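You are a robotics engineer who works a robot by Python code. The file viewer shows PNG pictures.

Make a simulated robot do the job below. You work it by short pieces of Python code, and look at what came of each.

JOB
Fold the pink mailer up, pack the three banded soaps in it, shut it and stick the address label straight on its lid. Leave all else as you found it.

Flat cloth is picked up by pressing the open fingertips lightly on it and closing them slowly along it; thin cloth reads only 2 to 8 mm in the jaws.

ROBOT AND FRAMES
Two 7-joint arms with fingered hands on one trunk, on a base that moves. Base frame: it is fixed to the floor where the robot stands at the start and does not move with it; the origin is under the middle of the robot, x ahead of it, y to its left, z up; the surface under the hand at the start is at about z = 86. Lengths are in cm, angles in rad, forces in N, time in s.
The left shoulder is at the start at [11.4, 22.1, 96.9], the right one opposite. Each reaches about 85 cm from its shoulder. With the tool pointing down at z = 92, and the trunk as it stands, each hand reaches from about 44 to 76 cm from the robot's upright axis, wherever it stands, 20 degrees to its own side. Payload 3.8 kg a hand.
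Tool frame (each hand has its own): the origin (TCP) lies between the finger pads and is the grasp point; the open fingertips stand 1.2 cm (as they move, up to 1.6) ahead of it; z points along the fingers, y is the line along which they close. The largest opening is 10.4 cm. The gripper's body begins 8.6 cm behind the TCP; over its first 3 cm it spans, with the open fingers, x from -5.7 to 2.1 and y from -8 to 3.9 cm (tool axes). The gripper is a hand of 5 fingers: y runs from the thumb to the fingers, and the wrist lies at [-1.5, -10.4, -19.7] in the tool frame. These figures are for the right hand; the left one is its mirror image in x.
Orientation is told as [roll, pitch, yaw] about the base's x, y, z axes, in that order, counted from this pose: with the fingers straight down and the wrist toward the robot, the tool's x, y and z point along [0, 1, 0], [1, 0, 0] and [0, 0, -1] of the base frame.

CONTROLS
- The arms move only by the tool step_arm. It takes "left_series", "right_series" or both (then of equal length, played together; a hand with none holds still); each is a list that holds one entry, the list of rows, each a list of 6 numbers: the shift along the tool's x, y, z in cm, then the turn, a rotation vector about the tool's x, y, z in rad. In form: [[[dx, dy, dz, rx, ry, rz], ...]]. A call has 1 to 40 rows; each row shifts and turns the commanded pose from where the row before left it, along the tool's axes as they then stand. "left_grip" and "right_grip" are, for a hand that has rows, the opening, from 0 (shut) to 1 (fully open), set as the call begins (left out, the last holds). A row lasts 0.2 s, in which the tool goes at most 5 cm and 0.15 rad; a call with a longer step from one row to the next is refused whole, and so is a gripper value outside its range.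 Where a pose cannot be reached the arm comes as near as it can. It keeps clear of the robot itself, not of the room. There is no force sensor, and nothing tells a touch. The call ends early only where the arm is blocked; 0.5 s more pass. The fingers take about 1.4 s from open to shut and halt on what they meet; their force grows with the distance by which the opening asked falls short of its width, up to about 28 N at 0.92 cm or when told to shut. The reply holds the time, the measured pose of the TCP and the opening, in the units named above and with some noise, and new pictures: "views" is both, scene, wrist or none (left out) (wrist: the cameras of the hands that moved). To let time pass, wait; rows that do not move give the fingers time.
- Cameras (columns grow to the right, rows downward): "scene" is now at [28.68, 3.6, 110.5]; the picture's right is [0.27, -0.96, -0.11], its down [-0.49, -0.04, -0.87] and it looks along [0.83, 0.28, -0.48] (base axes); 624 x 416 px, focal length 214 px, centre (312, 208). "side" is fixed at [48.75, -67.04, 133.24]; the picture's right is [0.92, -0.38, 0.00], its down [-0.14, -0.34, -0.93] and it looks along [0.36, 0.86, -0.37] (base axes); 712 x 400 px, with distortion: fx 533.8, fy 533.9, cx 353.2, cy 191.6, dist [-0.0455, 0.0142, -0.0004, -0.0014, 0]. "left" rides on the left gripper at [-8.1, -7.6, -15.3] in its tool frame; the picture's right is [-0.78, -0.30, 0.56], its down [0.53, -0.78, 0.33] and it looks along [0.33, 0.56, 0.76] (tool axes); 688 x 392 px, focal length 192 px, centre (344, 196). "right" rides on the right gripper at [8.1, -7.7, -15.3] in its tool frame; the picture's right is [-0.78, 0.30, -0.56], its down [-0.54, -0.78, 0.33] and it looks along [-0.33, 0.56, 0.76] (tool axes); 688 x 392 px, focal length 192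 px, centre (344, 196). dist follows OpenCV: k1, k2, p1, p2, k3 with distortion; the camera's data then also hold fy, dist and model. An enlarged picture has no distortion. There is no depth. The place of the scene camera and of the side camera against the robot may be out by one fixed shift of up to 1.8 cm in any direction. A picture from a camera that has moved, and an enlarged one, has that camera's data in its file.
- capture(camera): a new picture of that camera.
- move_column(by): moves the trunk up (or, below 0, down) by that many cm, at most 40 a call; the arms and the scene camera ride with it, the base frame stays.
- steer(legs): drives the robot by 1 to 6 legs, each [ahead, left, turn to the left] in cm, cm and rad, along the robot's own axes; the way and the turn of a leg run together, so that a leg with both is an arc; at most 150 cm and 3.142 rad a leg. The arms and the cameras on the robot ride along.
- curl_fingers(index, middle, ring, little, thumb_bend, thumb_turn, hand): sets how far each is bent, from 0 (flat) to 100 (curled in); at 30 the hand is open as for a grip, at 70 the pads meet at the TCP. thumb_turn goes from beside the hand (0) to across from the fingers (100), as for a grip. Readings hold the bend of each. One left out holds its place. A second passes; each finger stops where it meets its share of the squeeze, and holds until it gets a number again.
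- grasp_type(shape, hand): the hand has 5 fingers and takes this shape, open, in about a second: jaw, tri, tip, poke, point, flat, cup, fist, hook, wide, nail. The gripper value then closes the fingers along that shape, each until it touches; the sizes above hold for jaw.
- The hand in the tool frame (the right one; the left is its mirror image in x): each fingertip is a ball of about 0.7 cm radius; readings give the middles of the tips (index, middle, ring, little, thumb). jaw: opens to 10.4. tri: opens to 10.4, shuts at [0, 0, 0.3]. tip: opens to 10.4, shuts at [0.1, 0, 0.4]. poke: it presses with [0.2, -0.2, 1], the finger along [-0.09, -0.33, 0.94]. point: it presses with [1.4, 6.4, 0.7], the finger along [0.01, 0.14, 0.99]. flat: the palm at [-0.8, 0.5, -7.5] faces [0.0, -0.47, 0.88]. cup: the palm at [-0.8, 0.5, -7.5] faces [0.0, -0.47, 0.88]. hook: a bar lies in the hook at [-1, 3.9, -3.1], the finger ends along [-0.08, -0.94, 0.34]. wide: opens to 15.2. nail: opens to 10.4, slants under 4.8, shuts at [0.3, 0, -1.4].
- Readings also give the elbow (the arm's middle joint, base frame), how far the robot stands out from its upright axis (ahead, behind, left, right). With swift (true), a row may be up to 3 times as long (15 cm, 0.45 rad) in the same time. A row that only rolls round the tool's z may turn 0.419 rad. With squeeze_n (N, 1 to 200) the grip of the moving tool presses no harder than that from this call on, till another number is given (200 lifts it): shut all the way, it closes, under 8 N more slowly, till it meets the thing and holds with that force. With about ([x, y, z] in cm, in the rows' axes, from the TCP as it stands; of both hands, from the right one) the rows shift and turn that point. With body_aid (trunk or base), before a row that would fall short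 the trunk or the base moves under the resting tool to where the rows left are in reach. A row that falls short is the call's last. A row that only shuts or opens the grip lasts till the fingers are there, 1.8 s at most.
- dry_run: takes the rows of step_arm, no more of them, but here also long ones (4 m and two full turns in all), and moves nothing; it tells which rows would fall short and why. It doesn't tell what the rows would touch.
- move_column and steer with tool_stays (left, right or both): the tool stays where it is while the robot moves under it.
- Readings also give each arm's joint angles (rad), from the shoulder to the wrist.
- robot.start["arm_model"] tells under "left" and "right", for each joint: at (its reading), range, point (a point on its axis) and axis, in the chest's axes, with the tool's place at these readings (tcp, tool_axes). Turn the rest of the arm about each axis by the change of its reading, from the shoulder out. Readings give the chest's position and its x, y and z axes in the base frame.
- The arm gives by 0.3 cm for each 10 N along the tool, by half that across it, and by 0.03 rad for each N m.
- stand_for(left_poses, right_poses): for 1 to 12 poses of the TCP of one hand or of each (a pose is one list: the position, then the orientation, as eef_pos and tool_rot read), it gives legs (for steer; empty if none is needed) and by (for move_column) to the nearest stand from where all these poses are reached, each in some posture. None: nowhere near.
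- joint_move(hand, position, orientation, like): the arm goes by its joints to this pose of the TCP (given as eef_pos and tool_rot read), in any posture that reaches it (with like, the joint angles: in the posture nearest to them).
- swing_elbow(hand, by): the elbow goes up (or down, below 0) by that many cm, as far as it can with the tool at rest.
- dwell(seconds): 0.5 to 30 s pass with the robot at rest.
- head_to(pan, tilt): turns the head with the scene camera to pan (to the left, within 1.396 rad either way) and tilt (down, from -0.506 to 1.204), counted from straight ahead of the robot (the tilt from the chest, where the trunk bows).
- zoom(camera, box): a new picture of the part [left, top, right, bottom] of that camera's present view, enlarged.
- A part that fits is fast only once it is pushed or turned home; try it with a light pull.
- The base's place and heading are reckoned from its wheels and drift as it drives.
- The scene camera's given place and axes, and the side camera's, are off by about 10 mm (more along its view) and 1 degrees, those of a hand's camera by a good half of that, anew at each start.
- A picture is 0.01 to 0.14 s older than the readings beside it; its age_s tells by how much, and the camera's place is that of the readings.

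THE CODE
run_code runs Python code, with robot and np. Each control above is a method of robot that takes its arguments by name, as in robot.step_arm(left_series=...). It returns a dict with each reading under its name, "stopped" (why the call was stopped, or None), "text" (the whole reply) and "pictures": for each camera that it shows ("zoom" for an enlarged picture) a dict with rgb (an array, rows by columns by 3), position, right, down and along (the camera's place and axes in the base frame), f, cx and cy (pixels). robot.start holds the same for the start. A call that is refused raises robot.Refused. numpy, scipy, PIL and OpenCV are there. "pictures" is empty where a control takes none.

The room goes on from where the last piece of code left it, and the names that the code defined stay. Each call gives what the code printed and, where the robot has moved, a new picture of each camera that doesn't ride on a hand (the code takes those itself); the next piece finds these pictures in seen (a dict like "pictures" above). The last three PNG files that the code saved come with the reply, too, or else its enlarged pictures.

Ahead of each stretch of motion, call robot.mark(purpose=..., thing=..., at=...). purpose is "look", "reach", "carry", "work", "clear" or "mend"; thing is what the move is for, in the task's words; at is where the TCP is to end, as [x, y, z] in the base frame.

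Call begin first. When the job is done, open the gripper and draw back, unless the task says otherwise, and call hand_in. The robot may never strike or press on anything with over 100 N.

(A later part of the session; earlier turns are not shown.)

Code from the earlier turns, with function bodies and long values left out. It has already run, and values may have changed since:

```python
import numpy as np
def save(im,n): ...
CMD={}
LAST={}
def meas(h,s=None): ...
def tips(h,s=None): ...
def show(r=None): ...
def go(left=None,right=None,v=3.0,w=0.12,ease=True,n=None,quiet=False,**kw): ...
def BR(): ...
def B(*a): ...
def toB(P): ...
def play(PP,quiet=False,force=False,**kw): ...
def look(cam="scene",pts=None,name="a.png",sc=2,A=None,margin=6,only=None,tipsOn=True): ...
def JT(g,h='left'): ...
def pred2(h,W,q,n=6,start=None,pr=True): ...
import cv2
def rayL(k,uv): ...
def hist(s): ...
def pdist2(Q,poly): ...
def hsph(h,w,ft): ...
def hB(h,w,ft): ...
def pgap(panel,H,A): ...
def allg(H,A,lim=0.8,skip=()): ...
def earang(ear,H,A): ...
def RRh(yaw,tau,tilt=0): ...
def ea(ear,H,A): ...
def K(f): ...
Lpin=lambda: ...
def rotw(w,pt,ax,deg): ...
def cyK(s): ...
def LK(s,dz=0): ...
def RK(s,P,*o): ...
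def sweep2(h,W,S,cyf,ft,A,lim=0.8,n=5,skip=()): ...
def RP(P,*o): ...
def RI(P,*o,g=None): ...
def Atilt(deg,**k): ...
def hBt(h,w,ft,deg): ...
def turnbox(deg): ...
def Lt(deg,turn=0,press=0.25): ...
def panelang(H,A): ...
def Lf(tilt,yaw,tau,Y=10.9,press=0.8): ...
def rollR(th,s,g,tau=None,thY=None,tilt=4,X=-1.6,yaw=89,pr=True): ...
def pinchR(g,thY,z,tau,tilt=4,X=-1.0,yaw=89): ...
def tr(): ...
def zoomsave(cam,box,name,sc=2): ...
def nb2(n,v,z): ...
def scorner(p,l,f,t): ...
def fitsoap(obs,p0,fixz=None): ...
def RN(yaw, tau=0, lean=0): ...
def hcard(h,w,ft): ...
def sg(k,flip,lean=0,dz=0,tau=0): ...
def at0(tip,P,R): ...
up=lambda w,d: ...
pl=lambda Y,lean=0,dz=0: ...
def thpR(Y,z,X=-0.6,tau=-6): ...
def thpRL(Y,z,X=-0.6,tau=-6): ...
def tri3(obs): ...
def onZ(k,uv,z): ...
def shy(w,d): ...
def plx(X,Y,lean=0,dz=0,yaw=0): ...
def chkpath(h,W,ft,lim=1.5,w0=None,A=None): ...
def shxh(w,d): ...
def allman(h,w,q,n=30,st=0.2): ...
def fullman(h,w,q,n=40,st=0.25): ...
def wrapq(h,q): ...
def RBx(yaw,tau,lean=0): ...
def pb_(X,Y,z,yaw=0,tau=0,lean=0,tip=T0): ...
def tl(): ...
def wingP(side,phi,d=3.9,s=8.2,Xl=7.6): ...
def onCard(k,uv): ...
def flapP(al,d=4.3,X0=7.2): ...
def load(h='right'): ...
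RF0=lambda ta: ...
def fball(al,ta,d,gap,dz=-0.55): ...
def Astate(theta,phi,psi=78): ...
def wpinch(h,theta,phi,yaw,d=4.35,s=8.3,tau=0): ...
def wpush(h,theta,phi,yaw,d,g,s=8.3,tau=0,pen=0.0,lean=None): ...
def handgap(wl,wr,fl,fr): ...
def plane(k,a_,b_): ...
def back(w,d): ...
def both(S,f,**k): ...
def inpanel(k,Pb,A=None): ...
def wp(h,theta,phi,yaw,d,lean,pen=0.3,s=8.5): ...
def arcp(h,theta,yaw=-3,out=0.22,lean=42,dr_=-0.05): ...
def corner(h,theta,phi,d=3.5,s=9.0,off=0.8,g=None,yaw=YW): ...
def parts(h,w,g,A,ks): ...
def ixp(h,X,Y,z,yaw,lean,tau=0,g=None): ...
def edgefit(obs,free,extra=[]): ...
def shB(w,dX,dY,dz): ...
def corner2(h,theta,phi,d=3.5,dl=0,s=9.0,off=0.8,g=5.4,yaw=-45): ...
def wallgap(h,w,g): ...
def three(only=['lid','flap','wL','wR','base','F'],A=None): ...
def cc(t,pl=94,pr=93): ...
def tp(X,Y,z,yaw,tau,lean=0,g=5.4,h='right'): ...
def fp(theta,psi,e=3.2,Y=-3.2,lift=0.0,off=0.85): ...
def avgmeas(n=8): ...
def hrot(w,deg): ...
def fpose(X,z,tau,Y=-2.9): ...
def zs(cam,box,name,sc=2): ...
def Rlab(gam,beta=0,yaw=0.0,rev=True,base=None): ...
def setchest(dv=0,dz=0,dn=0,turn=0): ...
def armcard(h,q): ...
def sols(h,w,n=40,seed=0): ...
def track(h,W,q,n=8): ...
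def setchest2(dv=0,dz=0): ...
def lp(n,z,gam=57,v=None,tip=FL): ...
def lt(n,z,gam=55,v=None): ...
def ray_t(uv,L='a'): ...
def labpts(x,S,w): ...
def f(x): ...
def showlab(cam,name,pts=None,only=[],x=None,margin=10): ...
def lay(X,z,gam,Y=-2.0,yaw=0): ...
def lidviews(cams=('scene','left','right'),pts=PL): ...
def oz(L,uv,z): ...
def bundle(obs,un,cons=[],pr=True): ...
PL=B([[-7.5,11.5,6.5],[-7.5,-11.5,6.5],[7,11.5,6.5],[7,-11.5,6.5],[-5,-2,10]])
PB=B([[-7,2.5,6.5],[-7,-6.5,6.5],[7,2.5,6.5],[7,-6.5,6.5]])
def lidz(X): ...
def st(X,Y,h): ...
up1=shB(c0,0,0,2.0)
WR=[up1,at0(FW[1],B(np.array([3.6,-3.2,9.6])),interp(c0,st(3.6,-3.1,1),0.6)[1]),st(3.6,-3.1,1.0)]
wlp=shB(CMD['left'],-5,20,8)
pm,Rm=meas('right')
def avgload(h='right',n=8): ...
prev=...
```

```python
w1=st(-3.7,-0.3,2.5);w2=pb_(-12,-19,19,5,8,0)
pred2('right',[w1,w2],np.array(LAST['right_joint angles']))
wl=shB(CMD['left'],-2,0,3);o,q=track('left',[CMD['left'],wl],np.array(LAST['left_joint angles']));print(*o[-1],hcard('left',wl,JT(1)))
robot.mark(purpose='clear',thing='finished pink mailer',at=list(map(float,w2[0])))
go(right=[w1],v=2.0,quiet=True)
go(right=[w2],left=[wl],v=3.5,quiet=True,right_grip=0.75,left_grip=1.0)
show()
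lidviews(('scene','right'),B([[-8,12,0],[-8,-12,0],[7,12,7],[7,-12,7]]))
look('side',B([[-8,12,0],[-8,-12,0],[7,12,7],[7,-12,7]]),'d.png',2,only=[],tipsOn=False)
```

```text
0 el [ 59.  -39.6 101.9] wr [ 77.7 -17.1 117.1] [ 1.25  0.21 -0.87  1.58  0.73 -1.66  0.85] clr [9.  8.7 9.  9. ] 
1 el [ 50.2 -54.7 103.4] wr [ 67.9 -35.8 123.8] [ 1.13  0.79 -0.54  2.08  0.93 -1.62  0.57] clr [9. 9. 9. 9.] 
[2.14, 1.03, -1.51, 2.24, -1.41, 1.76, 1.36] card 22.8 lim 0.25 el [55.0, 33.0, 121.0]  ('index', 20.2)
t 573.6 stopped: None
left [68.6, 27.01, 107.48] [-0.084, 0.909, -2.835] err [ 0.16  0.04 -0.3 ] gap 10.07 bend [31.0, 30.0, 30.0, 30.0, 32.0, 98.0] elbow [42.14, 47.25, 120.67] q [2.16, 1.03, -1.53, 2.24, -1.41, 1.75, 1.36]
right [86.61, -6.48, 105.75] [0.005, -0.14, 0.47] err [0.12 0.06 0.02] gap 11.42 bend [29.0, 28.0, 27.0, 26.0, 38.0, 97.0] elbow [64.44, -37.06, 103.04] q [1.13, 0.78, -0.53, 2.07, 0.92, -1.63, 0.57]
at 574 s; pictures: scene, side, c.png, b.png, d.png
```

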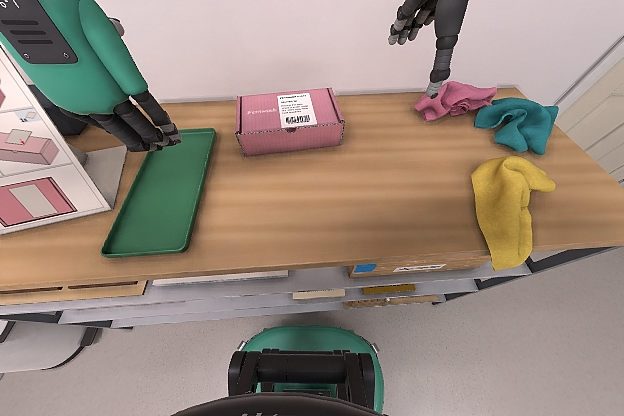

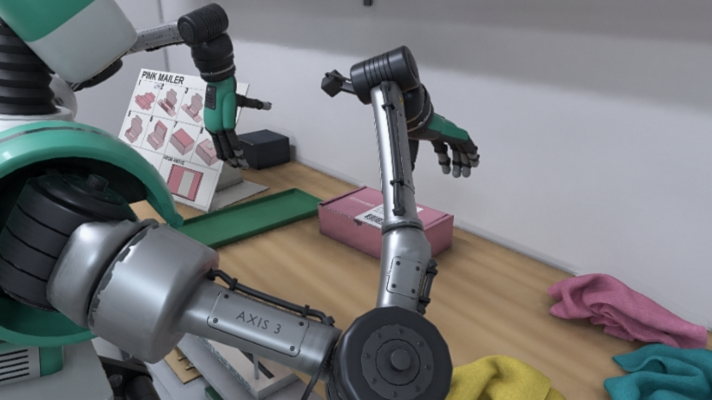

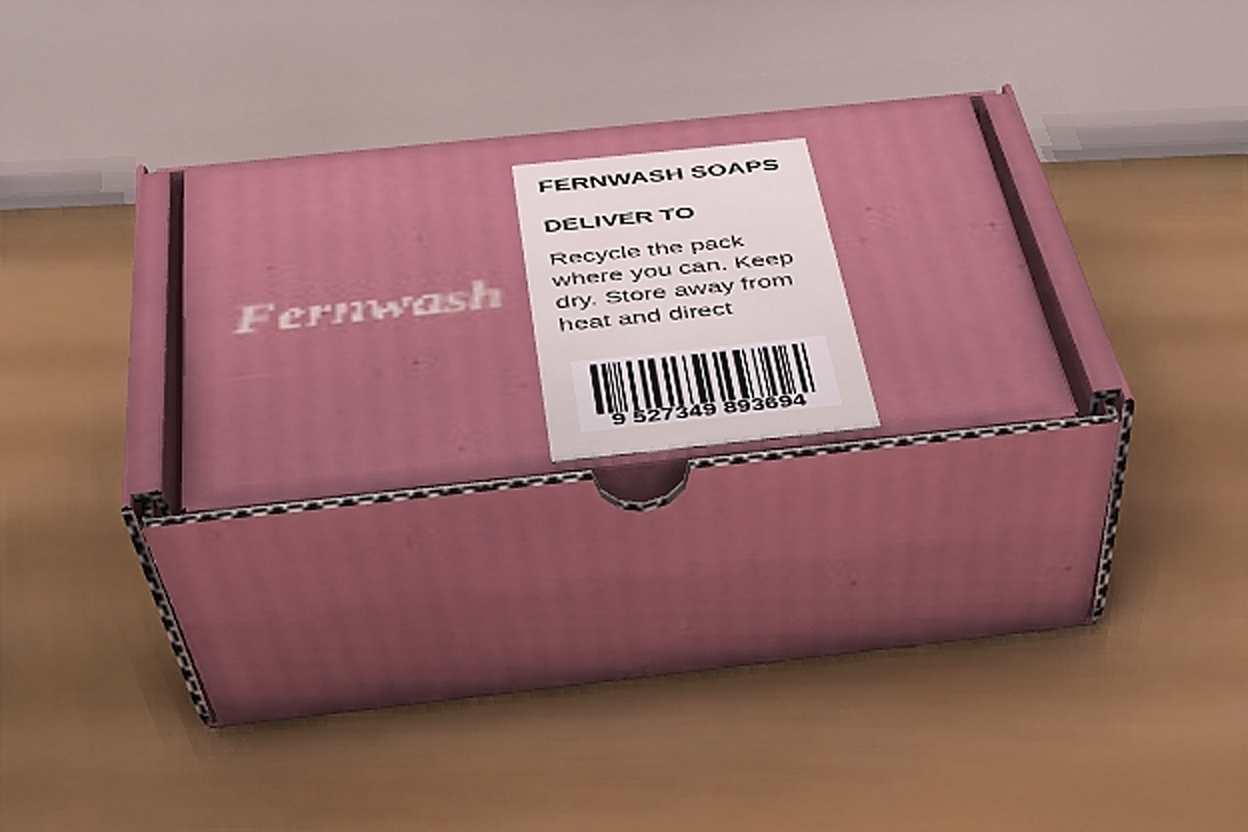

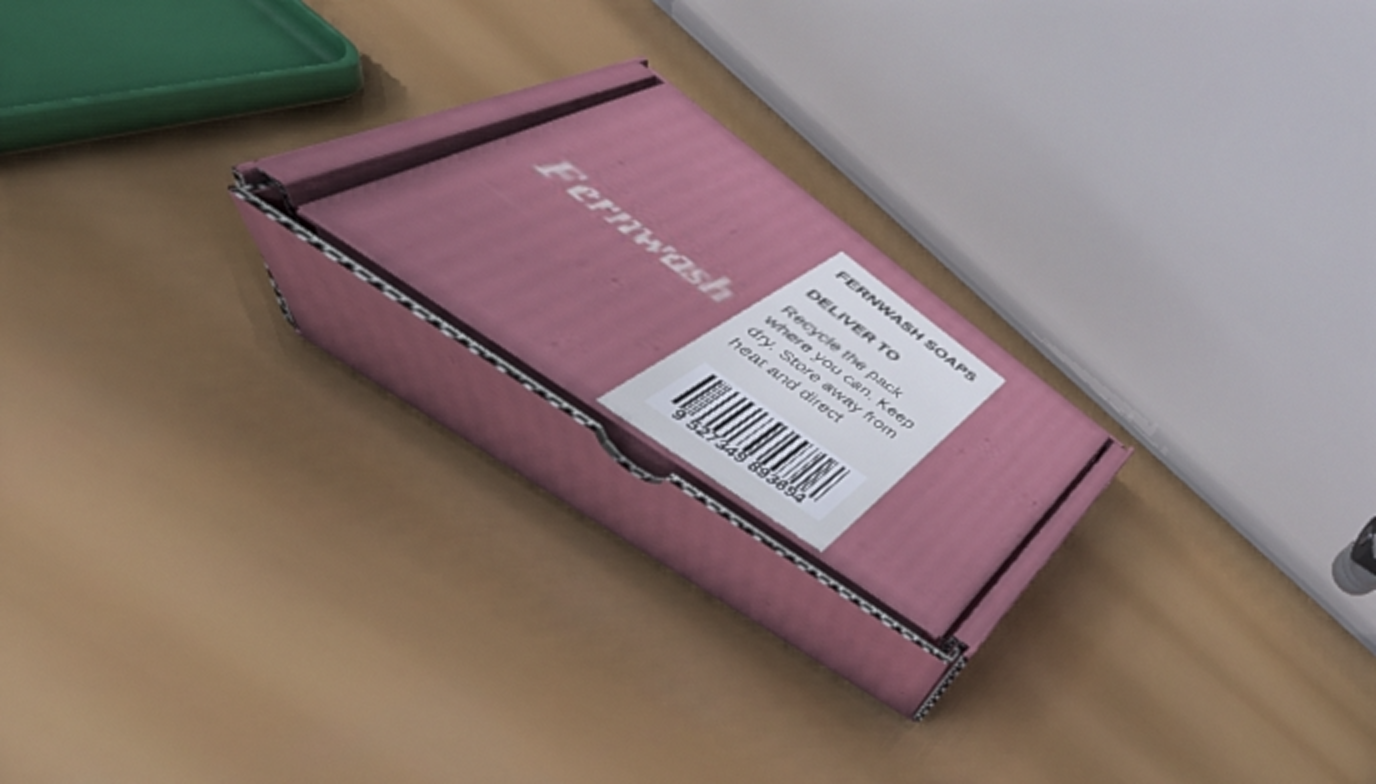

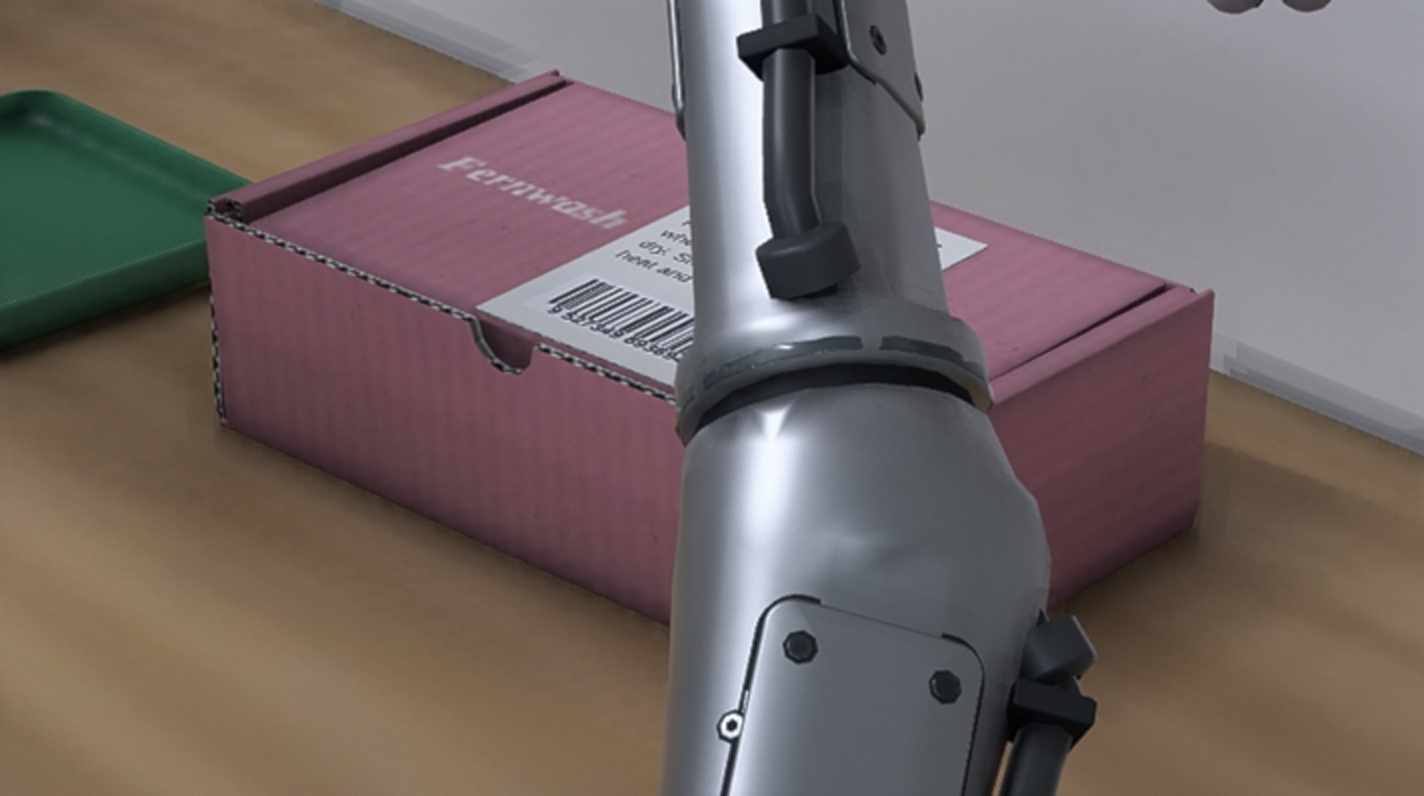

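```python
for nm,cs,ls in [('right cam',[[664,82],[1107,441],[945,638],[298,211]],[[840,251],[1006,380],[822,552],[597,403]]),('scene',[[184,171],[971,97],[1077,415],[182,510]],[[512,166],[806,138],[881,425],[552,462]])]:
    Hh=cv2.getPerspectiveTransform(np.float32(cs),np.float32([[6.35,10.15],[6.35,-10.15],[-6.35,-10.15],[-6.35,10.15]]))
    L_=cv2.perspectiveTransform(np.float32([ls]),Hh)[0];d_=(L_[0]-L_[3]+L_[1]-L_[2])/2
    print(nm,'centre',L_.mean(0).round(2),'angle',np.degrees(np.arctan2(d_[1],d_[0])).round(2),L_.round(2).tolist())
s0=robot.start['pictures']['side']['rgb'];s1=robot.capture(camera='side')['pictures']['side']['rgb']
save(cv2.resize(cv2.addWeighted(s0,0.5,s1,0.5,0),None,fx=2,fy=2,interpolation=cv2.INTER_CUBIC),'d.png')
```

```text
right cam centre [-0.45 -1.57] angle -0.11 [[5.21999979019165, 2.2200000286102295], [5.380000114440918, -5.380000114440918], [-6.199999809265137, -5.300000190734863], [-6.199999809265137, 2.180000066757202]]
scene centre [-0.39 -1.87] angle 0.12 [[5.239999771118164, 1.9199999570846558], [5.25, -5.630000114440918], [-5.980000019073486, -5.650000095367432], [-6.059999942779541, 1.8899999856948853]]
at 574 s; pictures: d.png
```

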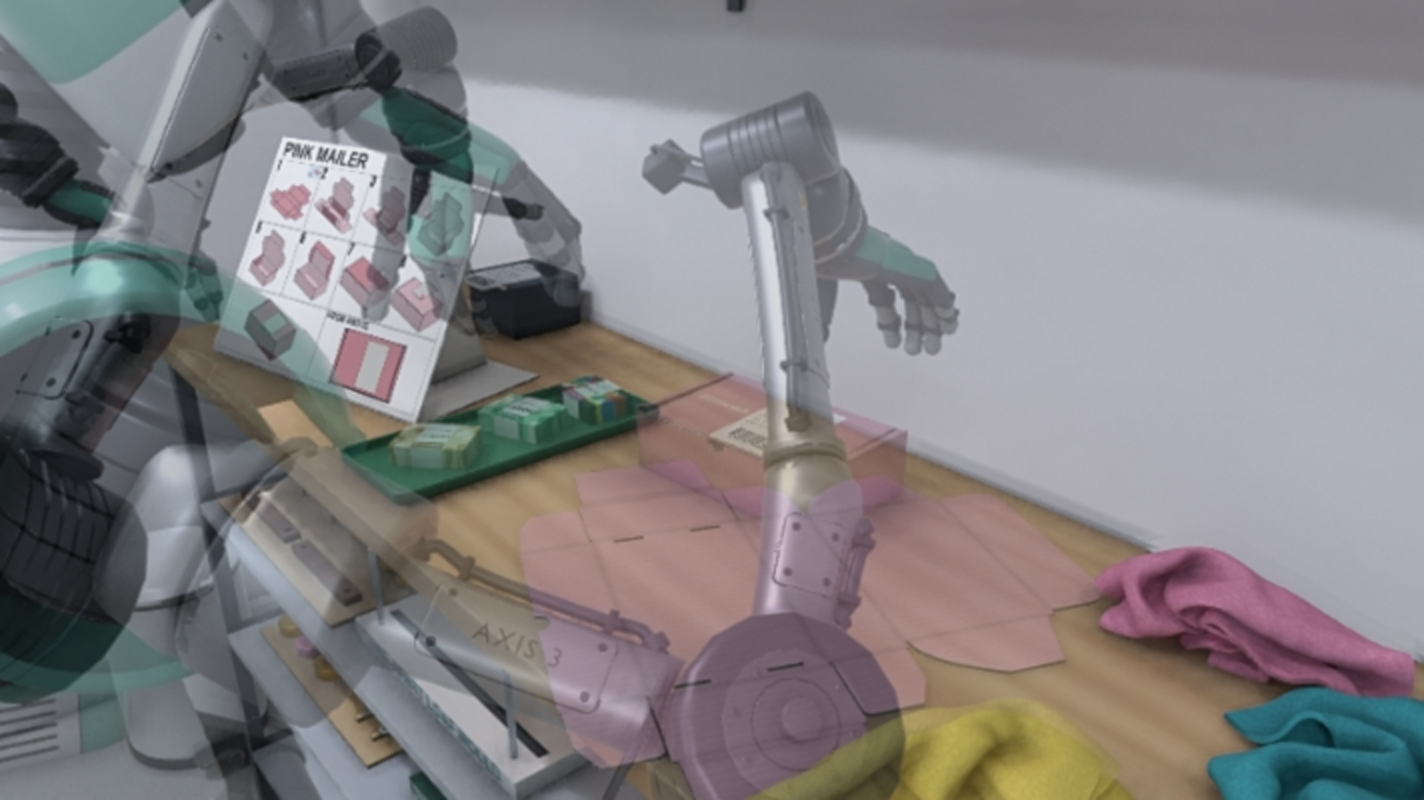

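Request:
hand_in()

```text
Handed in.
```

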